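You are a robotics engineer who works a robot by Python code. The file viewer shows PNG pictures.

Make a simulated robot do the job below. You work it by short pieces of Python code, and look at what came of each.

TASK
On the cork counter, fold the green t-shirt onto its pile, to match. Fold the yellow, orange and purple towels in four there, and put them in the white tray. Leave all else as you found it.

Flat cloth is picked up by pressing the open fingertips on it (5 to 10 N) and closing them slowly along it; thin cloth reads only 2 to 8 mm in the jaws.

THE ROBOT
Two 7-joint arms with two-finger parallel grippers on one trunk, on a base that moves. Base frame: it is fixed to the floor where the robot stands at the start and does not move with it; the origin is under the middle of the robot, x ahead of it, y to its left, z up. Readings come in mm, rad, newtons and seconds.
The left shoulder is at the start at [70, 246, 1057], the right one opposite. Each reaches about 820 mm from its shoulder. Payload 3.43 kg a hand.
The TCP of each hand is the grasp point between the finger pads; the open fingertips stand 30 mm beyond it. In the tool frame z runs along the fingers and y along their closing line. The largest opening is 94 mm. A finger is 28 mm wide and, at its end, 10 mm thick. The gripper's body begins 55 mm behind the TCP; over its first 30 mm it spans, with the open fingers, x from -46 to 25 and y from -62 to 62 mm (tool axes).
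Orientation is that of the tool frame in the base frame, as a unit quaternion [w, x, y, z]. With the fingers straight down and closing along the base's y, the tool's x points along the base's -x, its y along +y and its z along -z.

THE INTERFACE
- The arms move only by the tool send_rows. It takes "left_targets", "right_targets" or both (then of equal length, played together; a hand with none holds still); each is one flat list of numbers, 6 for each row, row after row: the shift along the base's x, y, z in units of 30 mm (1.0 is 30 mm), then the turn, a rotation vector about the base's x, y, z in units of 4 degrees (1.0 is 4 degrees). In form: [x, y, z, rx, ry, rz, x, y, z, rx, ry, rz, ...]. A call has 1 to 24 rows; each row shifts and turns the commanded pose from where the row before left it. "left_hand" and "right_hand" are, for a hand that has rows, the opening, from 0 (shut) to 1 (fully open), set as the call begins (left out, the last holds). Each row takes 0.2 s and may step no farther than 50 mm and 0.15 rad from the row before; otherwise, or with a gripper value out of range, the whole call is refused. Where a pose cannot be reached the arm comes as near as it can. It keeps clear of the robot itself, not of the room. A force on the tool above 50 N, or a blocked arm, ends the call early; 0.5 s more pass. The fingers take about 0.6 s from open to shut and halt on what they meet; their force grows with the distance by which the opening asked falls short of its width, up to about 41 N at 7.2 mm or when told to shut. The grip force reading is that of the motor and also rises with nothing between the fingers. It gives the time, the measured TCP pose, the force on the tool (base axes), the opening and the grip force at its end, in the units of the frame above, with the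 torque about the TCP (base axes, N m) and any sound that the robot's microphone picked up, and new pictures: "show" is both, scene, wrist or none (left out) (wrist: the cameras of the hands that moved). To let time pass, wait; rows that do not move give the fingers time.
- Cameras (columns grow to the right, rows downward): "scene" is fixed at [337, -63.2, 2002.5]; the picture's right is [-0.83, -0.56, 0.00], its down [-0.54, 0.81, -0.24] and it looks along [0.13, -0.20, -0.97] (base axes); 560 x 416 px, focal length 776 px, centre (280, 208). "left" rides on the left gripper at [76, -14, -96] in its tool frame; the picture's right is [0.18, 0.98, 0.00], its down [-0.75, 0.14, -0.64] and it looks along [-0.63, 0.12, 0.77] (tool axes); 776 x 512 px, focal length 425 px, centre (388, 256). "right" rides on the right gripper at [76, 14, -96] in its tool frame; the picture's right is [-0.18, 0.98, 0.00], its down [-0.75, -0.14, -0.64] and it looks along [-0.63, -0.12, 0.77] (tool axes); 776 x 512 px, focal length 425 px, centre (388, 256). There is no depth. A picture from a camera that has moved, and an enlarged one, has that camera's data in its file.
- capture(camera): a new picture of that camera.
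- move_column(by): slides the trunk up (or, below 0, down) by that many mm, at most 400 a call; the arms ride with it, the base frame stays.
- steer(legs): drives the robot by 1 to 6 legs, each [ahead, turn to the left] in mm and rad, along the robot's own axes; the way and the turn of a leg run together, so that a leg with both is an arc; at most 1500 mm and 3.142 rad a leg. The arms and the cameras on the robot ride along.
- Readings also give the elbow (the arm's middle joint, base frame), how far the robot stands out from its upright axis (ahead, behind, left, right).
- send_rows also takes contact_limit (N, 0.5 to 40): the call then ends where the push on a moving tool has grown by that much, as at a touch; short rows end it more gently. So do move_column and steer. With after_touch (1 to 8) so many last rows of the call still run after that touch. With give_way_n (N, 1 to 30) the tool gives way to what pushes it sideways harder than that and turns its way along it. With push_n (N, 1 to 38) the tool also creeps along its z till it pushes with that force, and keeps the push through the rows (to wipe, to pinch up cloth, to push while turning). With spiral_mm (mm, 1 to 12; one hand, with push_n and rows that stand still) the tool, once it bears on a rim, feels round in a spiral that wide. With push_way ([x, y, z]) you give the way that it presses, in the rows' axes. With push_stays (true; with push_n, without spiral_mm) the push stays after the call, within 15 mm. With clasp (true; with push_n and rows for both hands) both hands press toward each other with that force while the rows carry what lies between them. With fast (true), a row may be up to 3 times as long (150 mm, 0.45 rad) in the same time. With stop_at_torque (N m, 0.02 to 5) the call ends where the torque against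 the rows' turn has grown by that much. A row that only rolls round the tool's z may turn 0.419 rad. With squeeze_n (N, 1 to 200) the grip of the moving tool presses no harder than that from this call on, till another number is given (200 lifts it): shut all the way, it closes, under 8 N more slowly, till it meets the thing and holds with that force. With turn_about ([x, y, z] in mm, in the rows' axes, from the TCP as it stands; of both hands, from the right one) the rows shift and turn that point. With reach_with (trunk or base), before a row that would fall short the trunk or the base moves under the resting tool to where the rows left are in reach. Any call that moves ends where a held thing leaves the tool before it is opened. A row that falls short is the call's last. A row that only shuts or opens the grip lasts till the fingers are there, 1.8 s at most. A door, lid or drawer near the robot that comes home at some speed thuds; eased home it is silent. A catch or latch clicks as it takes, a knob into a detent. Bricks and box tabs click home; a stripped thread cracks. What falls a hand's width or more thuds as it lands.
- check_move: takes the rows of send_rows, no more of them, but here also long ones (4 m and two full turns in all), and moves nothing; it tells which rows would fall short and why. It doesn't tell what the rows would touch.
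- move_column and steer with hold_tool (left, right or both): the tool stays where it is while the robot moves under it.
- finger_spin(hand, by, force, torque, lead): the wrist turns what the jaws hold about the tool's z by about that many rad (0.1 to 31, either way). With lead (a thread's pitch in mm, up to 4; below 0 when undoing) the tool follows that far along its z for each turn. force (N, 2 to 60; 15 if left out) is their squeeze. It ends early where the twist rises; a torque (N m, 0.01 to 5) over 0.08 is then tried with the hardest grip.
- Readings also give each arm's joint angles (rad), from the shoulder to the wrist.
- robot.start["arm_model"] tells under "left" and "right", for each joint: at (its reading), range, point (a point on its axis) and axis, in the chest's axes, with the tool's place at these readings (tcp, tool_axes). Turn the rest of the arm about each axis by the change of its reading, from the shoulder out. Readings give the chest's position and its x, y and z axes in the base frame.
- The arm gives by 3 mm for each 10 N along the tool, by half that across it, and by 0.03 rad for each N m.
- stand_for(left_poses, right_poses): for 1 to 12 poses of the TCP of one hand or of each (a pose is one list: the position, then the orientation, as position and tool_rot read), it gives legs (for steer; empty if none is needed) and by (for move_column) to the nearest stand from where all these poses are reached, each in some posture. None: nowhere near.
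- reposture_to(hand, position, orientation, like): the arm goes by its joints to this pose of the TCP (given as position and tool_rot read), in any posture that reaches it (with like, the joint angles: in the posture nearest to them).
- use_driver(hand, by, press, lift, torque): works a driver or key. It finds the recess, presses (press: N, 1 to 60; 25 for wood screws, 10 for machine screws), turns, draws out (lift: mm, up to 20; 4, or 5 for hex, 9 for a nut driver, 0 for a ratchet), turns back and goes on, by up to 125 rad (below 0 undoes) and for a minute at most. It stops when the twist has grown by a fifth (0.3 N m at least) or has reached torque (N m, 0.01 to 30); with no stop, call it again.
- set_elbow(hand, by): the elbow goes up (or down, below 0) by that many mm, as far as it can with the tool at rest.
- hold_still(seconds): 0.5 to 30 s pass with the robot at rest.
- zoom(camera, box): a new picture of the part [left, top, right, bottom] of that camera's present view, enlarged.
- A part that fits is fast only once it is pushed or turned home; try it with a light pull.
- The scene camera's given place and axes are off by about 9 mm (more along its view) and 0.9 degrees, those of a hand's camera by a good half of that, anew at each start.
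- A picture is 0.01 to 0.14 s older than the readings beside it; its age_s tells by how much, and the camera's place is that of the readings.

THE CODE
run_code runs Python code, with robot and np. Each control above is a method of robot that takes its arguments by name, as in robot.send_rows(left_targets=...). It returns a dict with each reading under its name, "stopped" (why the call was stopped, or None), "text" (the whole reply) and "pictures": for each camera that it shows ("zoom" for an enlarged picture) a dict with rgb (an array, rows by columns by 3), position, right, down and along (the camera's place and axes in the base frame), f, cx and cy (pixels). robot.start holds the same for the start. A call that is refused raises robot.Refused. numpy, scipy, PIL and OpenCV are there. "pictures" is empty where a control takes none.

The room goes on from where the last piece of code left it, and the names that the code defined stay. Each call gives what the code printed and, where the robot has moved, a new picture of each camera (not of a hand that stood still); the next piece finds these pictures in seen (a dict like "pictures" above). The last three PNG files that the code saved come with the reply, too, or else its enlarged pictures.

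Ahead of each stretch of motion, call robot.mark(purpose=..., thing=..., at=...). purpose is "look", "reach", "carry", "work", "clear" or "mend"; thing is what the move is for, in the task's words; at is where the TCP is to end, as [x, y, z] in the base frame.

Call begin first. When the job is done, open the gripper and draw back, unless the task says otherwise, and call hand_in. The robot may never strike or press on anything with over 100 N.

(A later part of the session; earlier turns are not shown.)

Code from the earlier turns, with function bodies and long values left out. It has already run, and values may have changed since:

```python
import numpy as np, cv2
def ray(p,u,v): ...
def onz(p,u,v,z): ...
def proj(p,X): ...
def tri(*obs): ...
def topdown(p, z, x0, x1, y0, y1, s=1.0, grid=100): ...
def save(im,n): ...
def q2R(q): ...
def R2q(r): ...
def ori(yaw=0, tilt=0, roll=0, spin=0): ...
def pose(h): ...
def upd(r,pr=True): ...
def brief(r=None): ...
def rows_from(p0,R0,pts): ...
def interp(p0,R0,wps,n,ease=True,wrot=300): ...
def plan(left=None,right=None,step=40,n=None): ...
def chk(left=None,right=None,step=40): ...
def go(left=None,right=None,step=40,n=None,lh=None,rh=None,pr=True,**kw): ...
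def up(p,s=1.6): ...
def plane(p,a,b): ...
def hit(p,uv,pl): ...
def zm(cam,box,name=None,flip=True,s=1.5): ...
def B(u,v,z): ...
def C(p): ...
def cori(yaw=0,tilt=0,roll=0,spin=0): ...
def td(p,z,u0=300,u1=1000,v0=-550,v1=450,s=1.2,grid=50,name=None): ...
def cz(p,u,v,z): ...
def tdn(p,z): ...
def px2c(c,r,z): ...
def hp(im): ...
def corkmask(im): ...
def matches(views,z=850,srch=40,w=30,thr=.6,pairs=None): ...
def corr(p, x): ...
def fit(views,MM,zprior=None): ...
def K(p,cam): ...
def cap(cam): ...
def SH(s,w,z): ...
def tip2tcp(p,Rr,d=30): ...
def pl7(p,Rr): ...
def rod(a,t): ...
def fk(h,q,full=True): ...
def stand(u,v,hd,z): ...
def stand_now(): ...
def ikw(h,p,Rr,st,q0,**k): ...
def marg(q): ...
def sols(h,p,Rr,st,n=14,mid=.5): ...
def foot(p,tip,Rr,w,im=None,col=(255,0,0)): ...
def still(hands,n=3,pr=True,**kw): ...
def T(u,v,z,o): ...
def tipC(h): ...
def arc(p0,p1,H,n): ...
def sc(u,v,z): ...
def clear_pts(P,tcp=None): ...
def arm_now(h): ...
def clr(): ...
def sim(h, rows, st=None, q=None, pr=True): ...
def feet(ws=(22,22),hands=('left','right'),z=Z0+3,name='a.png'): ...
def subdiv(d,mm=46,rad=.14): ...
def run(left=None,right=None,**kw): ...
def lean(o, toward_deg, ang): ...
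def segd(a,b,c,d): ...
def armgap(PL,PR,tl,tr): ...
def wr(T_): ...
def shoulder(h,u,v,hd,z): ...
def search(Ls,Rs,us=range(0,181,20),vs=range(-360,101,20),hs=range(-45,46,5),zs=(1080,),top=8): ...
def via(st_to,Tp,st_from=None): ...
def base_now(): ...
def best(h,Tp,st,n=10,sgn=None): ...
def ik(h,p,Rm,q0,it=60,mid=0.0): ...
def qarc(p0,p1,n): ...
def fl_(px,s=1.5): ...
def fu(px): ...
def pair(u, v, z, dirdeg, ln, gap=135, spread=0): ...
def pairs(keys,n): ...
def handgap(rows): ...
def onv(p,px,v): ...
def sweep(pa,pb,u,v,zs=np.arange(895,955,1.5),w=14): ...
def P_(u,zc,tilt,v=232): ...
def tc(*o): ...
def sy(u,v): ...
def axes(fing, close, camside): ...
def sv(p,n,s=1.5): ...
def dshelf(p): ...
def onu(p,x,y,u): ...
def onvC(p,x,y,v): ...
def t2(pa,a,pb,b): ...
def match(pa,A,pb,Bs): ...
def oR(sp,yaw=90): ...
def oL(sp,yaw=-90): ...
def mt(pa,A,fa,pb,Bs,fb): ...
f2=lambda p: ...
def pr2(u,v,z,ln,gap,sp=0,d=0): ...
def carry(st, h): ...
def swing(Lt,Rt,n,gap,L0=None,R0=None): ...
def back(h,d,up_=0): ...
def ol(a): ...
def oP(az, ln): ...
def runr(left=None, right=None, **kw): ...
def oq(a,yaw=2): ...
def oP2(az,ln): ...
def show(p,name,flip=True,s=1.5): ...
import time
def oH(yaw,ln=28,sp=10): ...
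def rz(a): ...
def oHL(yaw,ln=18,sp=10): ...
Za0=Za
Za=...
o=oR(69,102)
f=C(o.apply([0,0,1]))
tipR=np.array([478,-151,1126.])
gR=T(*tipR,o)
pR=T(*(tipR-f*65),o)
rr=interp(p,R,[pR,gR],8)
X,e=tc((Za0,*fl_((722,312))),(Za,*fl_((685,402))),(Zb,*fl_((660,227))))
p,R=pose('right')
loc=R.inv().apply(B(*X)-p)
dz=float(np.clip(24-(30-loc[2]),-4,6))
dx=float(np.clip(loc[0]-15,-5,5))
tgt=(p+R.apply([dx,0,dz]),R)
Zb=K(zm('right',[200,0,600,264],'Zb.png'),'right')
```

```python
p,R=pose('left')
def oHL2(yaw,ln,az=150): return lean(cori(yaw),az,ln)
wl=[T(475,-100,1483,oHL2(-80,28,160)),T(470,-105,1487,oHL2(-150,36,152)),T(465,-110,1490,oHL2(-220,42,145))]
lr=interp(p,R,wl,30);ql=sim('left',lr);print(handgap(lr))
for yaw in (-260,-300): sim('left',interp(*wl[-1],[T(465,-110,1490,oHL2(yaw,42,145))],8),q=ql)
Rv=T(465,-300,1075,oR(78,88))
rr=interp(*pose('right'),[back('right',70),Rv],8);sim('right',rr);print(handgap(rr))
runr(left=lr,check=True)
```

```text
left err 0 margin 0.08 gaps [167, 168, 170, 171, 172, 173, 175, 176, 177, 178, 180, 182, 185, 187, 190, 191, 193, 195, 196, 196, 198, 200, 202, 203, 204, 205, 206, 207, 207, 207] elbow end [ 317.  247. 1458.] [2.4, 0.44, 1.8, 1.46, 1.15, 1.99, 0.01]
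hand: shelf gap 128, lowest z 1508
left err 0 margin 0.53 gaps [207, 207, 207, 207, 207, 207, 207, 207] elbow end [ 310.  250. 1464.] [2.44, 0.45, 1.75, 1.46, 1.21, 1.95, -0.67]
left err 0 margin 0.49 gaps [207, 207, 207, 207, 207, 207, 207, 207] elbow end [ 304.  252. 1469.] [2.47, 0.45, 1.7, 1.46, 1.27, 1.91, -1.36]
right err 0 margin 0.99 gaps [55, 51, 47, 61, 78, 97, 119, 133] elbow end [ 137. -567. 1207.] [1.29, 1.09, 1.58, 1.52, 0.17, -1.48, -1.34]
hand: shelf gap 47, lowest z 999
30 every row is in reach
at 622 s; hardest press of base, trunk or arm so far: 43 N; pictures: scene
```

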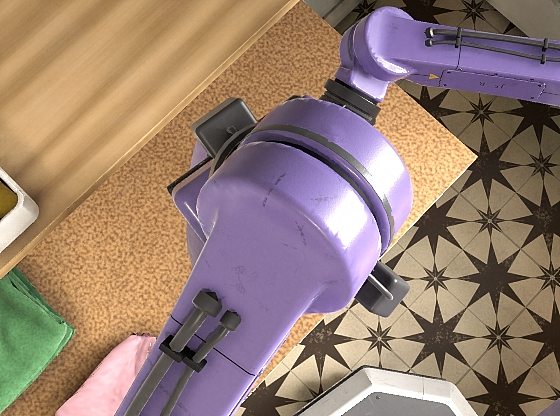

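```python
robot.mark(purpose='mend',thing='purple towel',at=list(map(float,wl[-1][0])))
Rv=T(460,-310,1075,oR(78,88))
rr=interp(*pose('right'),[back('right',65),Rv],8)
still(['right'],1,right_hand=36/94,pr=False)
p,R=pose('left')
lr=[(p,R)]*3+interp(p,R,wl,30)
runr(left=lr,right=rr+[Rv]*(len(lr)-len(rr)));clr()
upd(robot.hold_still(seconds=3),False);time.sleep(3)
Rh=cap('right');show(Rh,'Rh.png');Lh=cap('left');show(Lh,'Lh.png',flip=False)
```

```text
t 630.0 stopped: None | sound: None
  l [ 423.  -178.4 1512.3] F [-0.7  2.  -1.9] w 6.8 g 33.0 elb [ 358.  183. 1456.] j [2.39, 0.43, 1.82, 1.46, 1.13, 2.01, -0.0]
  r [ 388.9 -417.2 1080.5] F [-1.1  0.   6. ] w 35.5 g 0.0 elb [  24. -584. 1208.] j [1.29, 1.12, 1.57, 1.52, 0.18, -1.5, -1.35]
  tips [ 464.9 -109.8 1490. ] [ 459.5 -310.  1074.4]
   left elbow [ 319.  245. 1456.] wrist [ 344.  -25. 1654.] shelf gap [309. 234. 208.]
   right elbow [ 130. -570. 1208.] wrist [ 451. -525. 1120.] shelf gap [447. 140. 142.]
at 637 s; hardest press of base, trunk or arm so far: 43 N; pictures: scene, right, left, Rh.png, Lh.png
```

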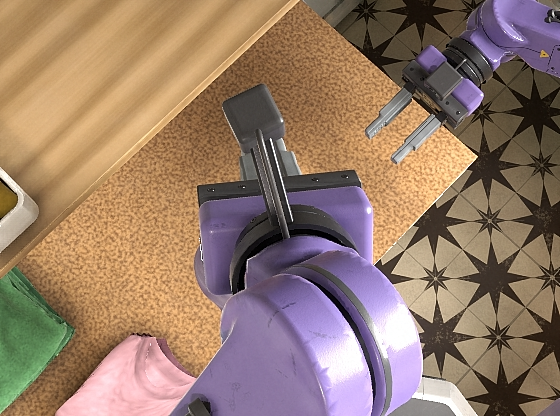

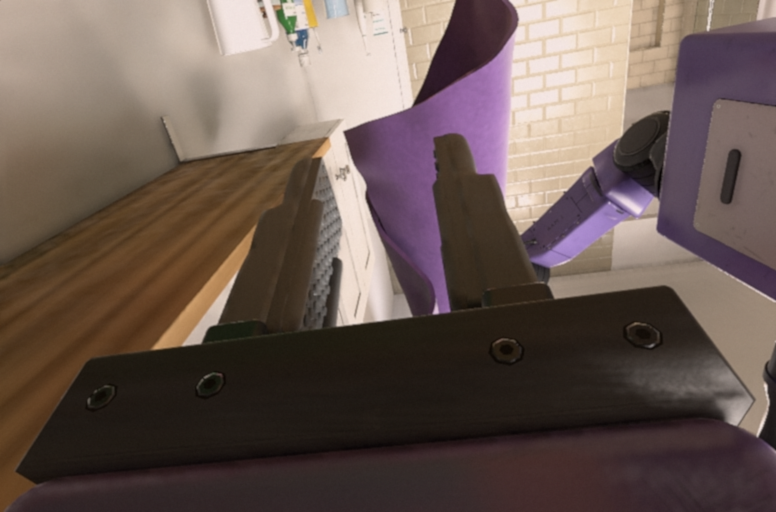

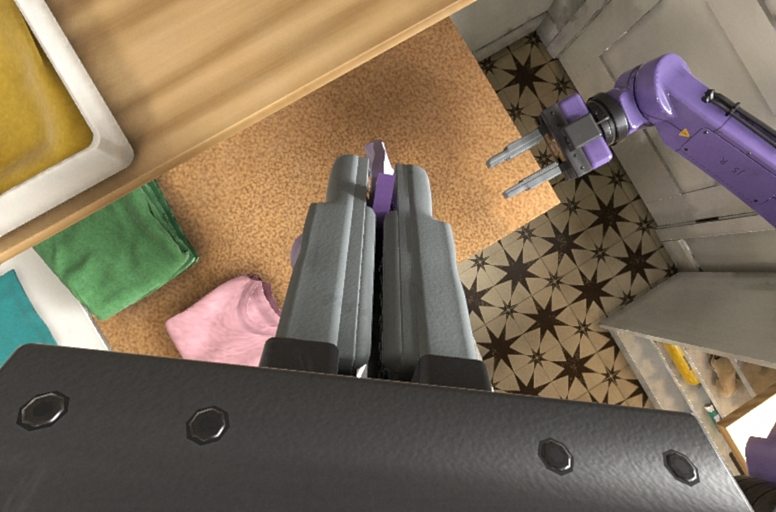

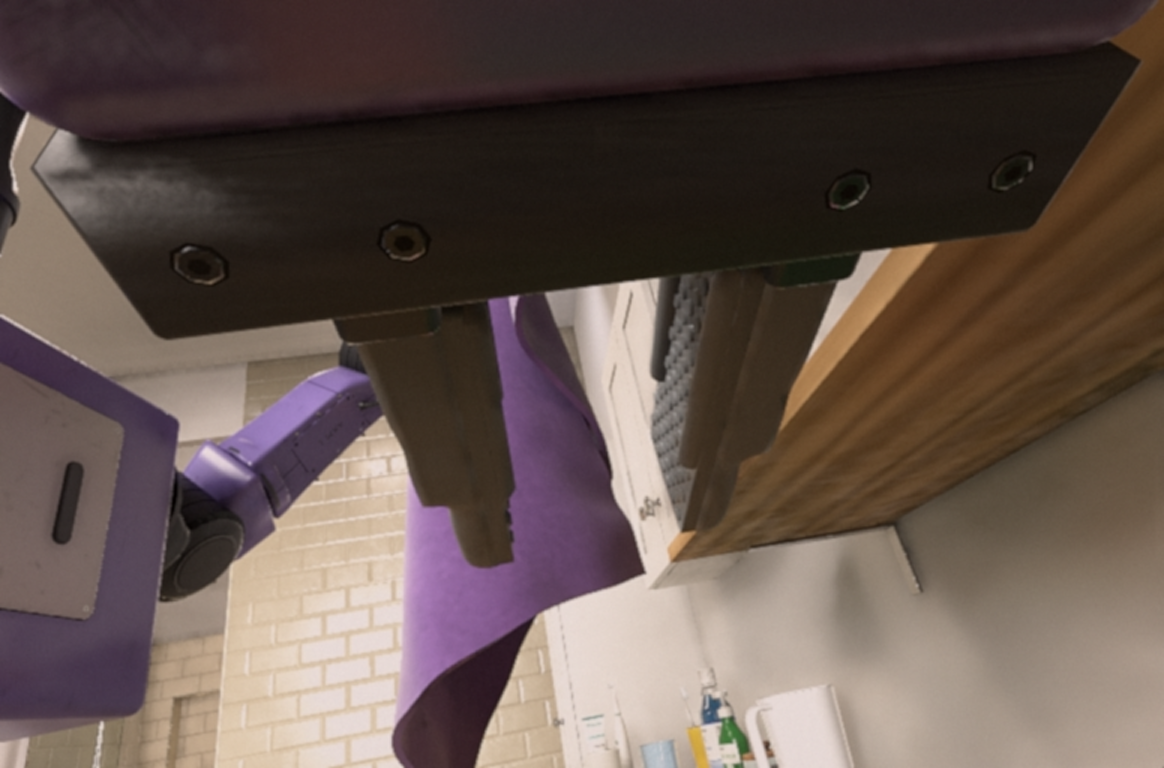

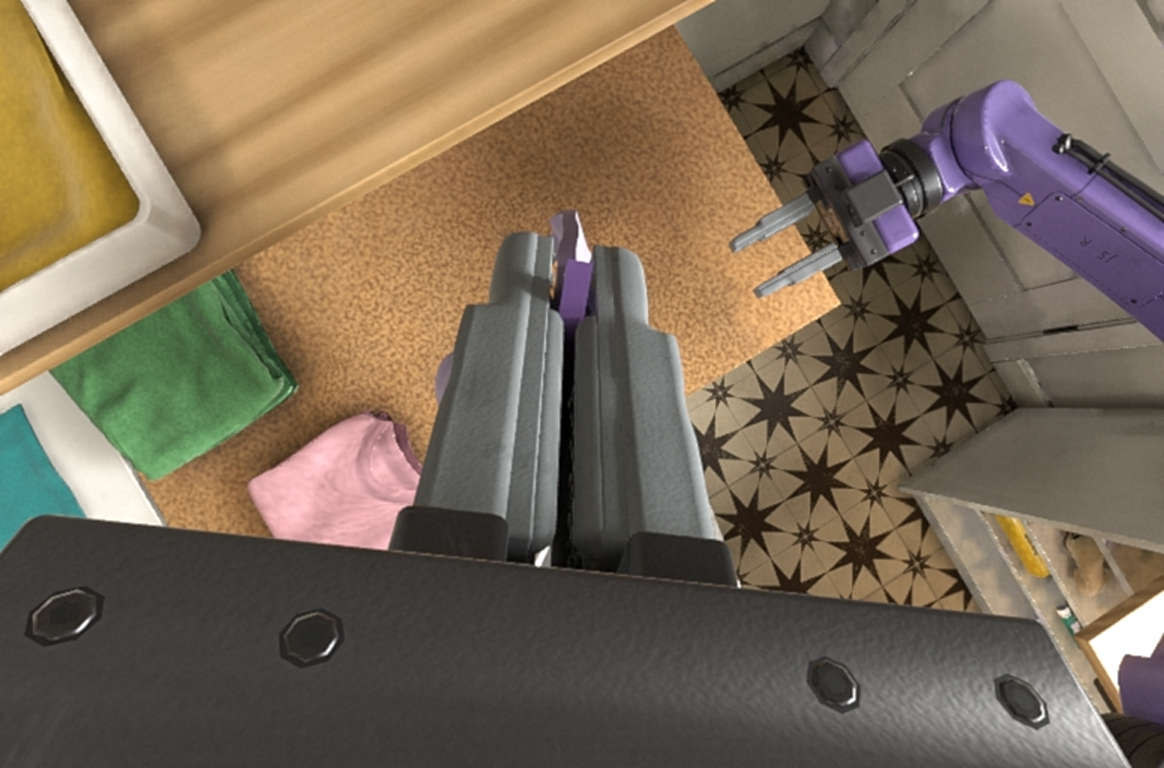

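```python
print([(onvC(Rh,*fl_((643,573)),v).round().tolist(),int(np.linalg.norm(onvC(Rh,*fl_((643,573)),v)-tipC('left')))) for v in (-180,-150,-120,-90,-60)])
p,R=pose('left')
wl=[T(462,-105,1490,oHL2(-267,42,122)),T(460,-100,1490,oHL2(-315,42,100))]
lr=interp(p,R,wl,16);sim('left',lr);print(handgap(lr))
if runr(left=lr,check=True):
    runr(left=lr);clr()
    upd(robot.hold_still(seconds=3),False);time.sleep(3)
    Za0=K(zm('right',[200,0,600,264],'Za.png'),'right');Lh=cap('left');show(Lh,'Lh.png',flip=False)
```

```text
[([495.0, -180.0, 1077.0], 419), ([501.0, -150.0, 1083.0], 410), ([507.0, -120.0, 1088.0], 403), ([513.0, -90.0, 1094.0], 399), ([519.0, -60.0, 1099.0], 397)]
left err 0 margin 0.59 gaps [206, 203, 199, 196, 192, 187, 183, 178, 174, 169, 165, 160, 155, 150, 144, 141] elbow end [ 347.  266. 1416.] [2.2, 0.53, 1.95, 1.33, 1.52, 1.93, -1.65]
hand: shelf gap 115, lowest z 1500
16 every row is in reach
t 643.5 stopped: None | sound: None
  l [ 433.3 -162.1 1512.6] F [-1.7  1.4 -1.5] w 6.8 g 33.1 elb [ 388.  200. 1418.] j [2.21, 0.53, 1.93, 1.33, 1.54, 1.92, -1.66]
  r [ 389.  -417.3 1080.5] F [-1.2  0.   5.9] w 35.5 g 0.0 elb [  24. -584. 1208.] j [1.29, 1.12, 1.57, 1.52, 0.18, -1.5, -1.35]
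  tips [ 459.  -100.2 1490.3] [ 459.6 -310.1 1074.4]
   left elbow [ 346.  267. 1418.] wrist [ 433.   45. 1654.] shelf gap [300. 145. 143.]
   right elbow [ 130. -570. 1208.] wrist [ 451. -525. 1120.] shelf gap [447. 140. 142.]
at 648 s; hardest press of base, trunk or arm so far: 43 N; pictures: scene, left, Za.png, Lh.png
```

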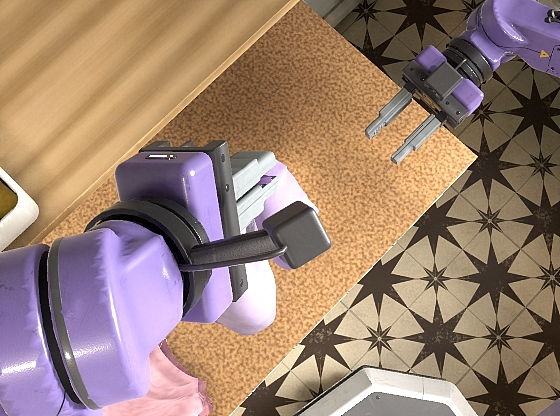

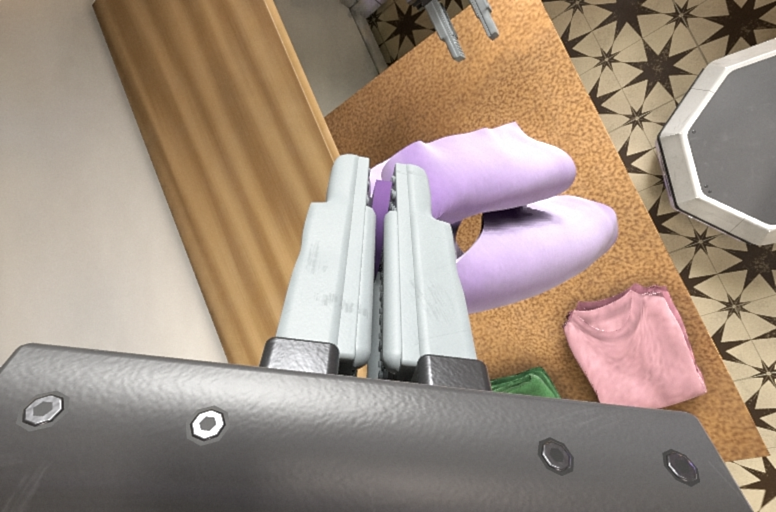

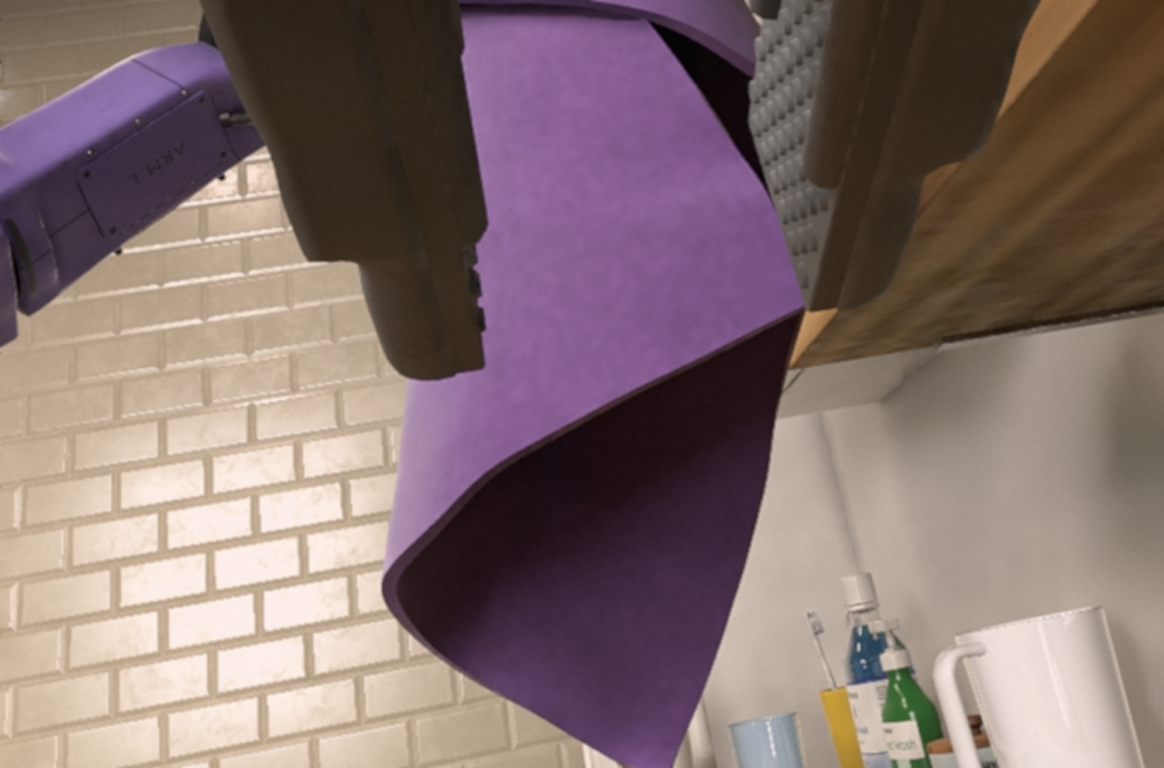

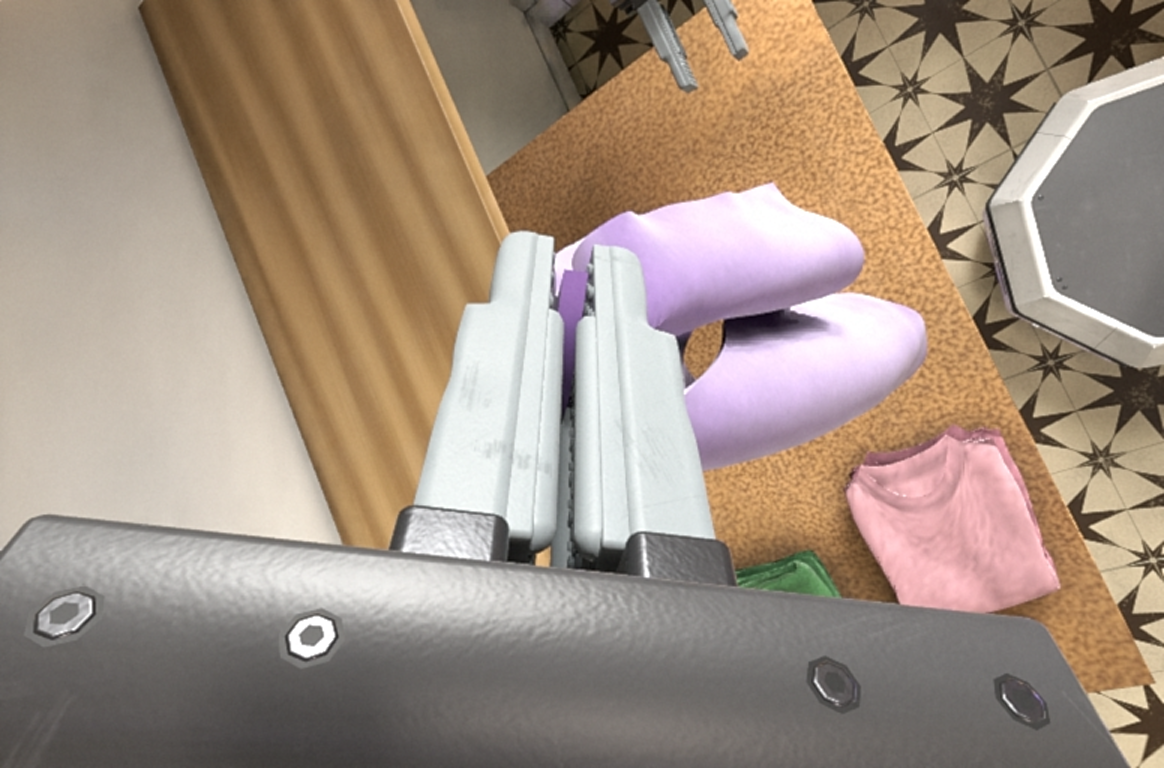

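```python
p,R=pose('left')
wl=[T(425,-110,1490,oHL2(-262,43,73))]
lr=interp(p,R,wl,12);sim('left',lr);print(handgap(lr))
if runr(left=lr,check=True):
    robot.mark(purpose='mend',thing='purple towel',at=list(map(float,wl[-1][0])))
    runr(left=lr);clr()
    upd(robot.hold_still(seconds=3),False);time.sleep(3)
    Za0=K(zm('right',[240,0,640,264],'Za.png'),'right');Lh=cap('left');show(Lh,'Lh.png',flip=False)
```

```text
left err 0 margin 0.61 gaps [141, 139, 136, 133, 129, 126, 122, 119, 116, 113, 110, 109] elbow end [ 356.  243. 1414.] [2.17, 0.45, 1.95, 1.19, 1.7, 2.08, -0.75]
hand: shelf gap 114, lowest z 1502
12 every row is in reach
t 651.0 stopped: None | sound: None
  l [ 407.2 -167.9 1512.2] F [-1.2  1.8 -1.2] w 6.8 g 32.7 elb [ 393.  174. 1416.] j [2.18, 0.45, 1.94, 1.18, 1.71, 2.08, -0.75]
  r [ 389.1 -417.3 1080.4] F [-1.2  0.3  5.8] w 35.5 g 0.0 elb [  24. -584. 1208.] j [1.29, 1.12, 1.57, 1.52, 0.18, -1.5, -1.35]
  tips [ 424.9 -110.3 1490.2] [ 459.7 -310.1 1074.3]
   left elbow [ 355.  243. 1416.] wrist [ 469.   33. 1652.] shelf gap [292. 109. 111.]
   right elbow [ 130. -570. 1208.] wrist [ 451. -525. 1120.] shelf gap [447. 140. 142.]
at 654 s; hardest press of base, trunk or arm so far: 43 N; pictures: scene, left, Za.png, Lh.png
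```

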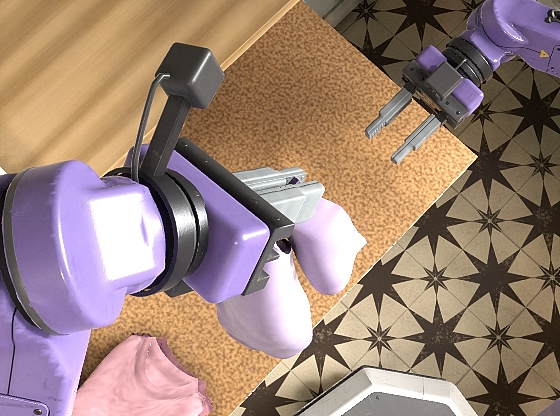

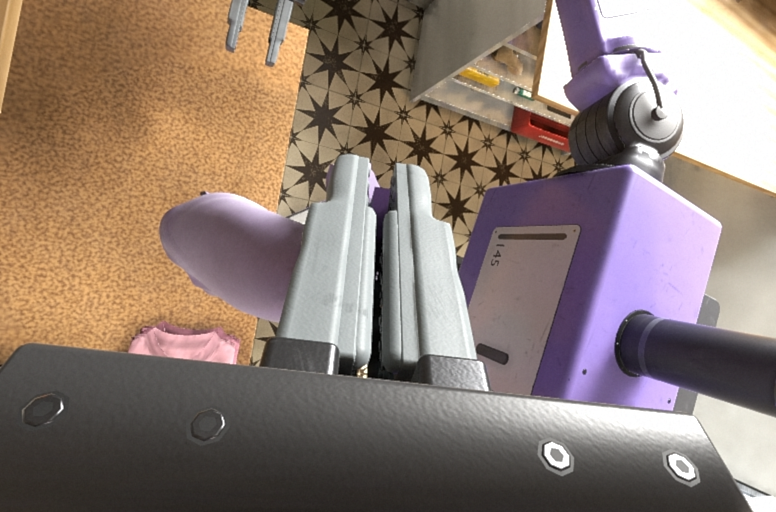

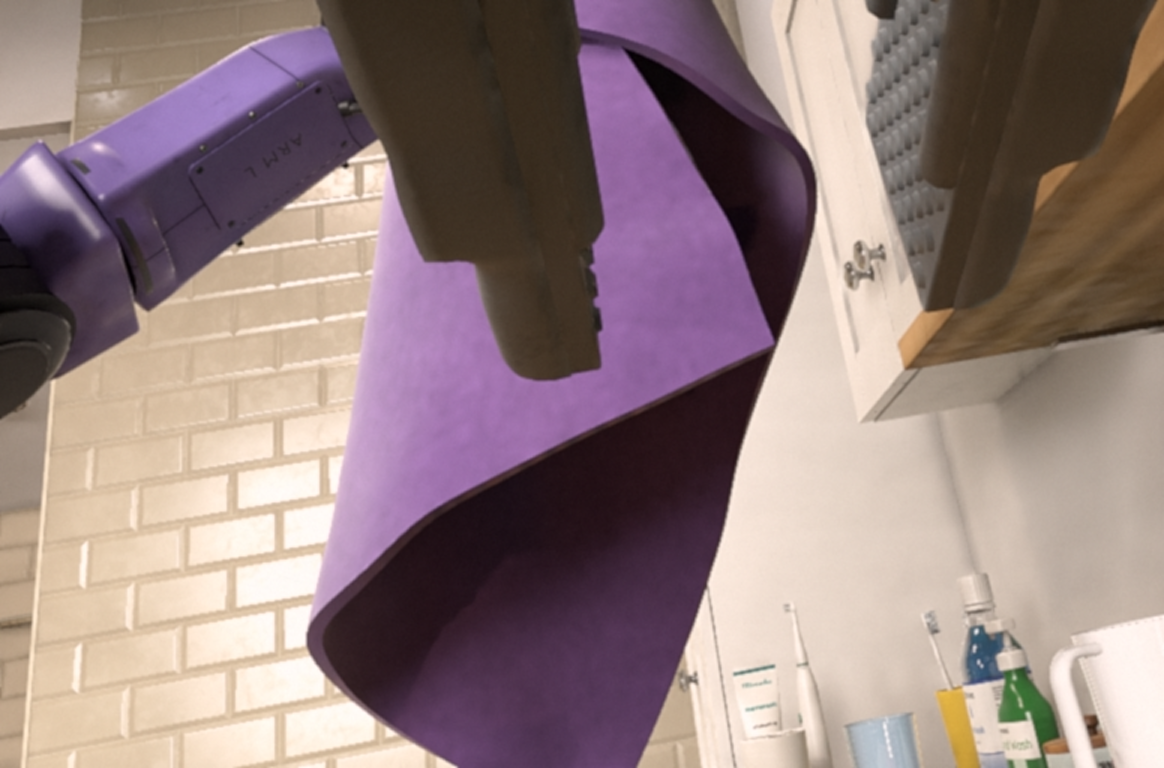

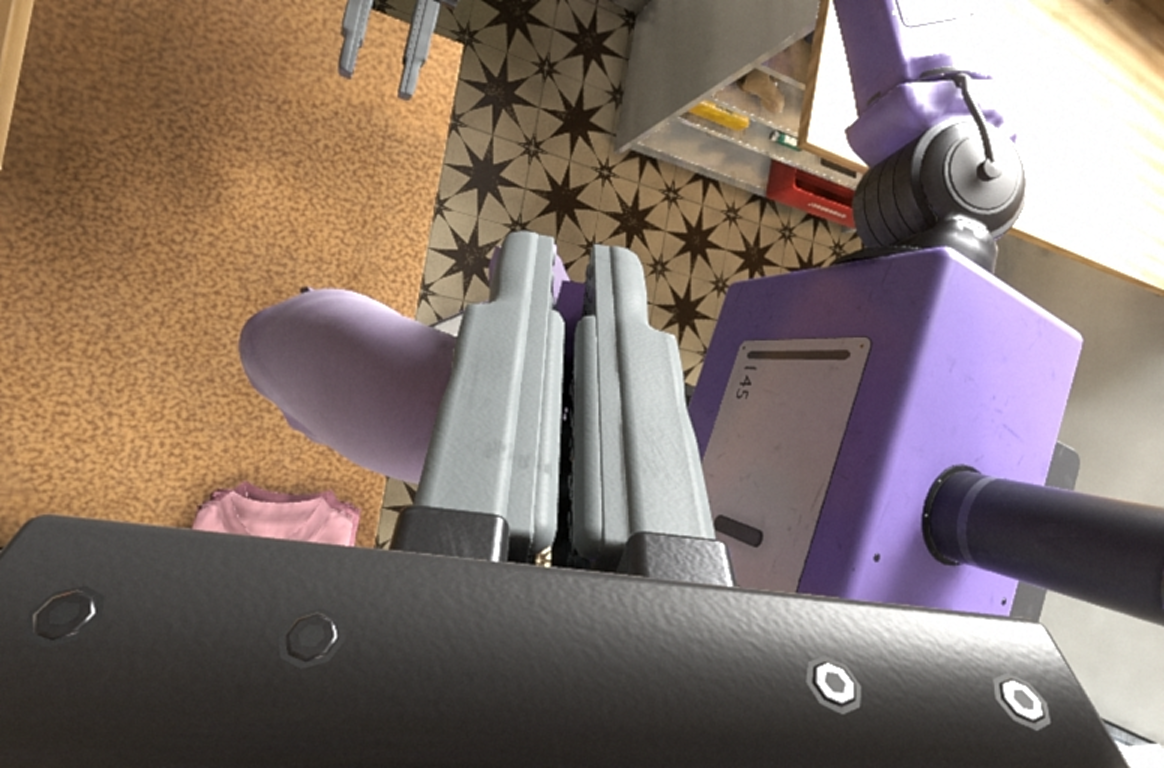

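```python
Za0=K(zm('right',[240,0,640,264],'Za.png'),'right')
Zl=K(zm('left',[140,150,340,282],'Zl.png',flip=False),'left')
Zs=K(zm('scene',[200,170,420,380],'Zs.png',flip=False,s=2),'scene')
print(tc((Za0,*fl_((772,346))),(Lh,305/1.5,290/1.5)))
for px in [(772,346),(650,402),(530,460),(430,515),(320,620)]:
    print(px,[(onvC(Za0,*fl_(px),v).round().tolist()) for v in (-160,-130,-100,-70)])
```

```text
(array([ 483.9, -134.1, 1099.8]), [1.8, 1.8])
(772, 346) [[482.0, -160.0, 1094.0], [486.0, -130.0, 1101.0], [491.0, -100.0, 1108.0], [495.0, -70.0, 1114.0]]
(650, 402) [[452.0, -160.0, 1086.0], [453.0, -130.0, 1092.0], [454.0, -100.0, 1098.0], [455.0, -70.0, 1104.0]]
(530, 460) [[423.0, -160.0, 1077.0], [422.0, -130.0, 1083.0], [420.0, -100.0, 1088.0], [418.0, -70.0, 1093.0]]
(430, 515) [[401.0, -160.0, 1069.0], [397.0, -130.0, 1074.0], [393.0, -100.0, 1078.0], [389.0, -70.0, 1082.0]]
(320, 620) [[377.0, -160.0, 1053.0], [371.0, -130.0, 1055.0], [364.0, -100.0, 1058.0], [358.0, -70.0, 1060.0]]
at 654 s; hardest press of base, trunk or arm so far: 43 N; pictures: Za.png, Zl.png, Zs.png
```

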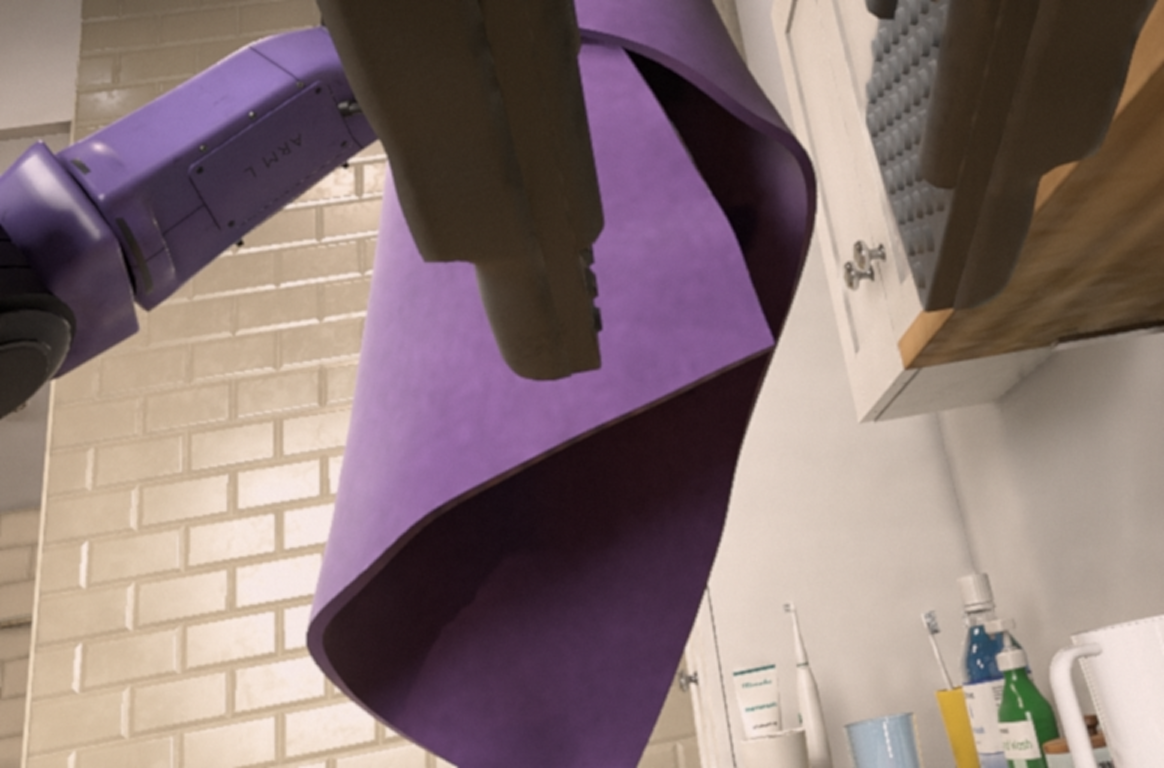

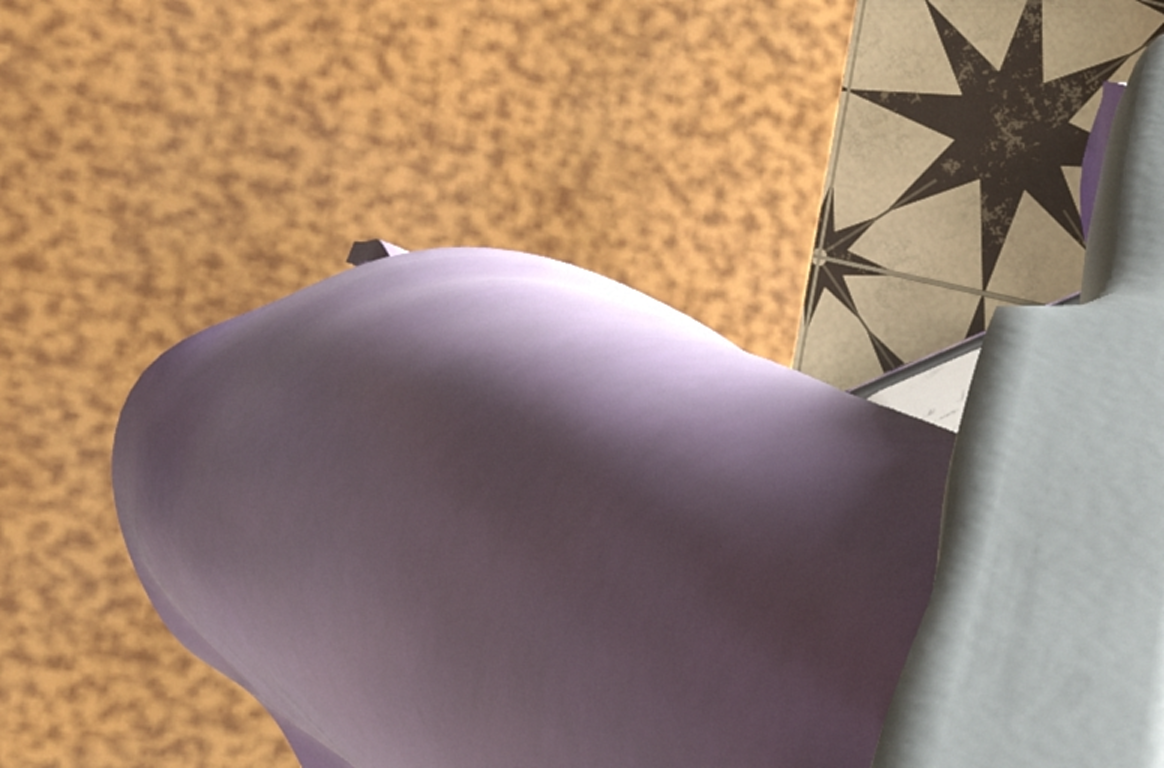

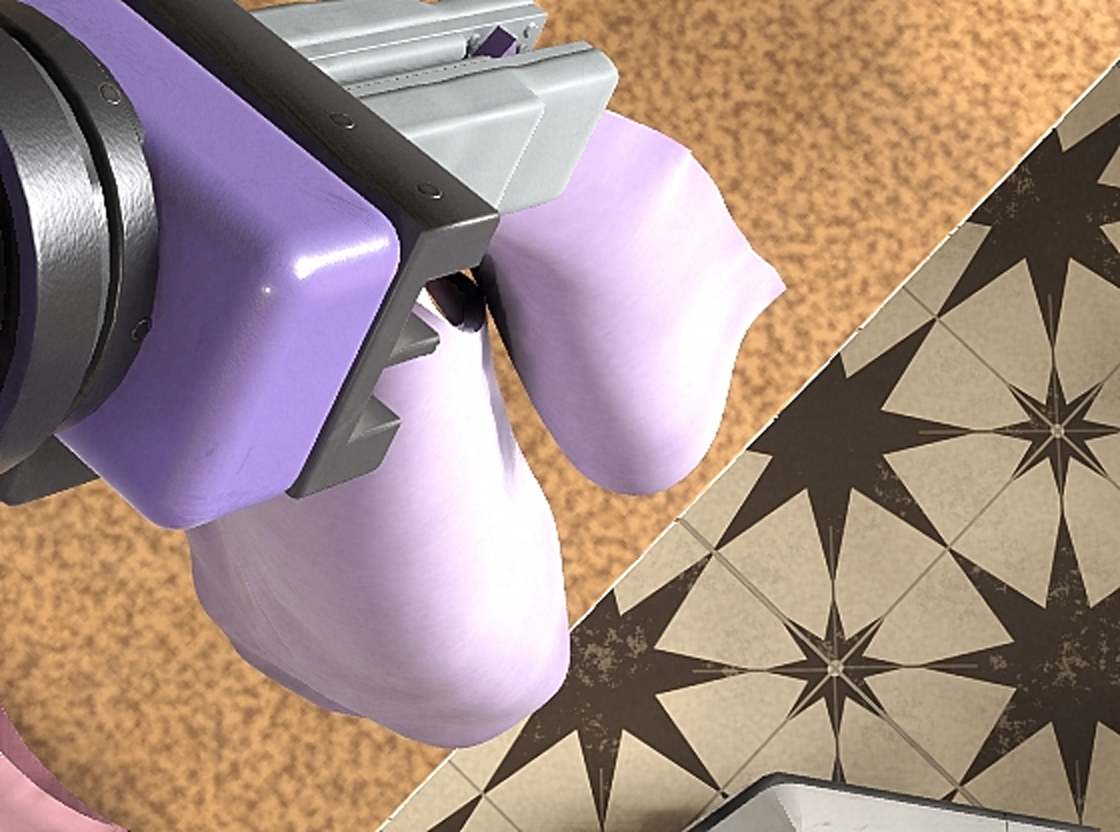

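```python
f15=lambda p:(p[0]/1.5,p[1]/1.5)
print(tc((Za0,*fl_((772,346))),(Zl,*f15((384,241)))))
print(mt(Za0,[(530,460),(430,515),(370,570),(320,615)],fl_,Zs,[(487,330),(495,400),(513,455),(556,530),(568,660),(540,710),(460,748)],f2))
print(mt(Za0,[(750,356),(740,361)],fl_,Zl,[(384,241),(406,252),(430,264)],f15))
print('other hem',mt(Za0,[(700,85),(780,130),(812,190),(795,290)],fl_,Zl,[(600,280),(470,248),(330,275),(220,322),(140,380),(113,460),(140,570),(190,650)],f15))
for az,tip in [(120,(470,-120,1110)),(130,(420,-120,1100)),(140,(400,-120,1100)),(145,(380,-120,1100))]:
    g=T(*tip,oR(76,az));rr=interp(*pose('right'),[g],10);print(az);sim('right',rr);print(handgap(rr))
```

```text
(array([ 482.5, -137. , 1099.1]), [2.8, 2.8])
[([421.0, -117.0, 1085.0], 0.0), ([394.0, -107.0, 1077.0], 0.3), ([376.0, -97.0, 1068.0], 0.3), ([355.0, -57.0, 1062.0], 0.1)]
[([479.0, -137.0, 1098.0], 0.0), ([477.0, -136.0, 1097.0], 0.0)]
other hem [([481.0, -124.0, 1181.0], 0.1), ([509.0, -80.0, 1181.0], 0.0), ([511.0, -102.0, 1152.0], 0.0), ([497.0, -119.0, 1117.0], 0.1)]
120
right err 0 margin 0.86 gaps [130, 115, 100, 85, 71, 56, 42, 27, 14, 6] elbow end [ 278. -450. 1210.] [1.42, 0.46, 1.55, 1.18, 0.25, -1.84, -1.11]
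hand: shelf gap 38, lowest z 1000
130
right err 0 margin 0.89 gaps [131, 118, 105, 92, 79, 67, 55, 44, 33, 28] elbow end [ 274. -455. 1207.] [1.41, 0.49, 1.53, 1.29, 0.28, -1.95, -1.1]
hand: shelf gap 74, lowest z 1000
140
right err 0 margin 0.71 gaps [130, 116, 101, 87, 73, 60, 48, 37, 27, 22] elbow end [ 285. -436. 1209.] [1.42, 0.41, 1.51, 1.24, 0.38, -2.15, -1.03]
hand: shelf gap 84, lowest z 1000
145
right err 0 margin 0.65 gaps [131, 116, 102, 88, 75, 63, 52, 42, 34, 30] elbow end [ 286. -435. 1210.] [1.43, 0.4, 1.49, 1.29, 0.41, -2.21, -1.01]
hand: shelf gap 95, lowest z 1000
at 654 s; hardest press of base, trunk or arm so far: 43 N; pictures: none, as the robot has not moved
```

```python
p,R=pose('left')
for yaw,ln,az in [(-368,26,135),(-372,28,125),(-362,25,150)]:
    wl=[T(450,-103,1486,oHL2(-315,34,(73+az)/2)),T(470,-95,1481,oHL2(yaw,ln,az))]
    lr=interp(p,R,wl,16);print(yaw,az);sim('left',lr);runr(left=lr,check=True)
```

```text
-368 135
left err 0 margin 0.16 gaps [110, 115, 121, 127, 134, 141, 147, 152, 152, 152, 152, 153, 155, 157, 160, 161] elbow end [ 298.  223. 1480.] [2.51, 0.34, 1.56, 1.17, 1.42, 2.15, -2.85]
16 every row is in reach
-372 125
left err 0 margin 0.14 gaps [110, 113, 118, 123, 129, 135, 141, 145, 145, 145, 146, 147, 149, 151, 153, 155] elbow end [ 307.  234. 1470.] [2.46, 0.39, 1.62, 1.2, 1.45, 2.1, -2.87]
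16 every row is in reach
-362 150
left err 0 margin 0.2 gaps [111, 117, 124, 132, 140, 149, 155, 161, 164, 163, 162, 163, 164, 166, 169, 170] elbow end [ 287.  208. 1490.] [2.56, 0.29, 1.5, 1.14, 1.36, 2.21, -2.81]
16 every row is in reach
at 654 s; hardest press of base, trunk or arm so far: 43 N; pictures: scene
```

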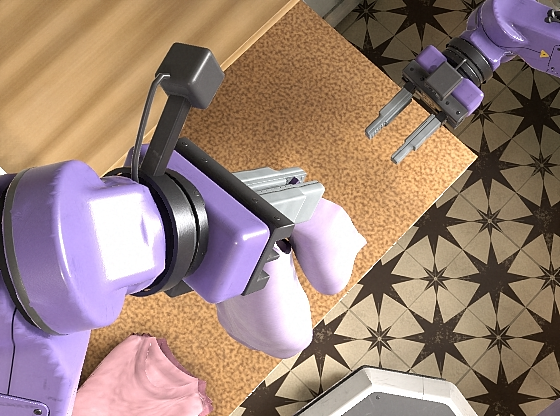

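```python
yaw,ln,az=-367,25,152
wl=[T(450,-103,1486,oHL2(-315,34,(73+az)/2)),T(472,-95,1481,oHL2(yaw,ln,az))]
lr=interp(p,R,wl,18);sim('left',lr)
if runr(left=lr,check=True):
    robot.mark(purpose='mend',thing='purple towel',at=list(map(float,wl[-1][0])))
    runr(left=lr);clr()
    upd(robot.hold_still(seconds=3),False);time.sleep(3)
    Za0=K(zm('right',[200,0,600,264],'Za.png'),'right')
```

```text
left err 0 margin 0.1 gaps [111, 117, 123, 130, 138, 146, 152, 158, 164, 165, 163, 162, 162, 163, 164, 166, 168, 170] elbow end [ 277.  206. 1496.] [2.61, 0.27, 1.42, 1.14, 1.43, 2.17, -2.9]
18 every row is in reach
t 658.1 stopped: None | sound: None
  l [ 435.4 -172.3 1508.8] F [-0.2  1.6 -1. ] w 6.6 g 33.5 elb [ 318.  150. 1490.] j [2.57, 0.28, 1.5, 1.14, 1.34, 2.22, -2.9]
  r [ 388.9 -417.4 1080.4] F [-1.2  0.   6. ] w 35.5 g 0.0 elb [  24. -584. 1208.] j [1.29, 1.12, 1.57, 1.52, 0.18, -1.5, -1.35]
  tips [ 470.8  -96.  1481.6] [ 459.6 -310.2 1074.3]
   left elbow [ 286.  205. 1490.] wrist [ 388.  -52. 1681.] shelf gap [322. 190. 171.]
   right elbow [ 130. -571. 1208.] wrist [ 451. -526. 1119.] shelf gap [447. 140. 142.]
at 663 s; hardest press of base, trunk or arm so far: 43 N; pictures: scene, left, Za.png
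```

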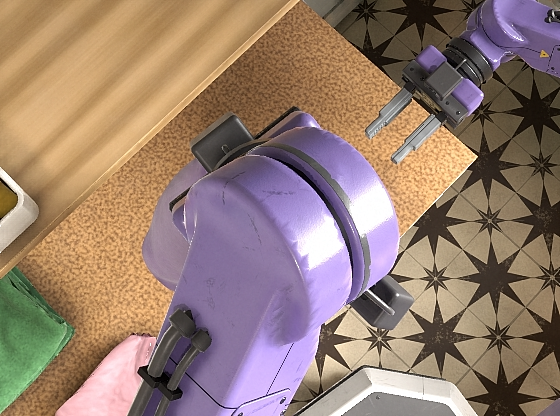

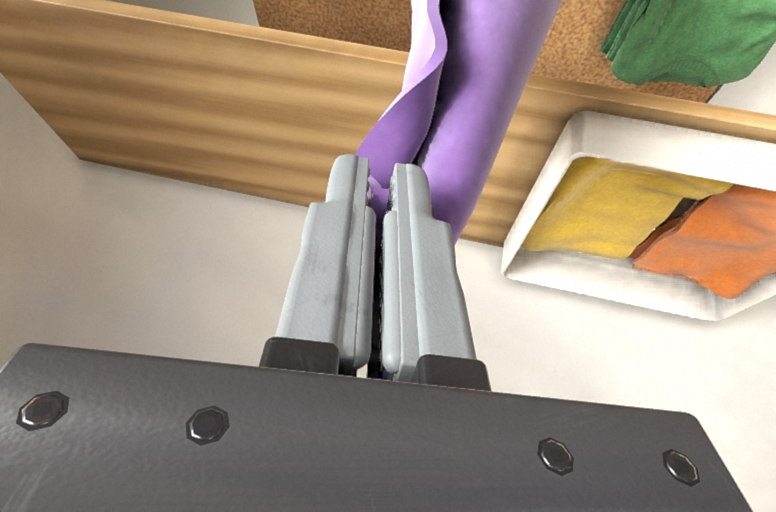

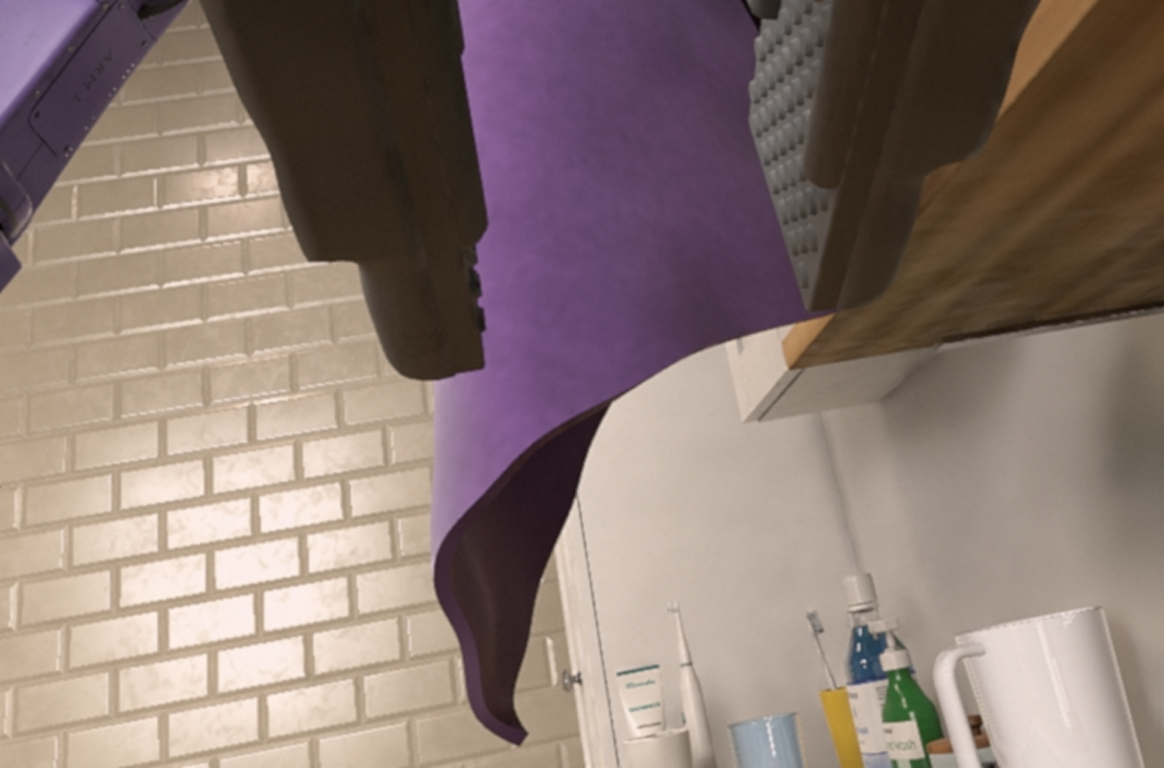

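```python
Rh=cap('right');show(Rh,'Rh.png')
Zl=K(zm('left',[250,0,630,250],'Zl.png',flip=True),'left')
Zs=K(zm('scene',[110,90,420,340],'Zs.png',flip=False,s=2),'scene')
print(C(Zl['position']).round(),C(Zl['right']).round(2),C(Zl['down']).round(2))
```

```text
[ 355.  -76. 1564.] [-0.   1.  -0.2] [0.5 0.2 0.9]
at 663 s; hardest press of base, trunk or arm so far: 43 N; pictures: Rh.png, Zl.png, Zs.png
```

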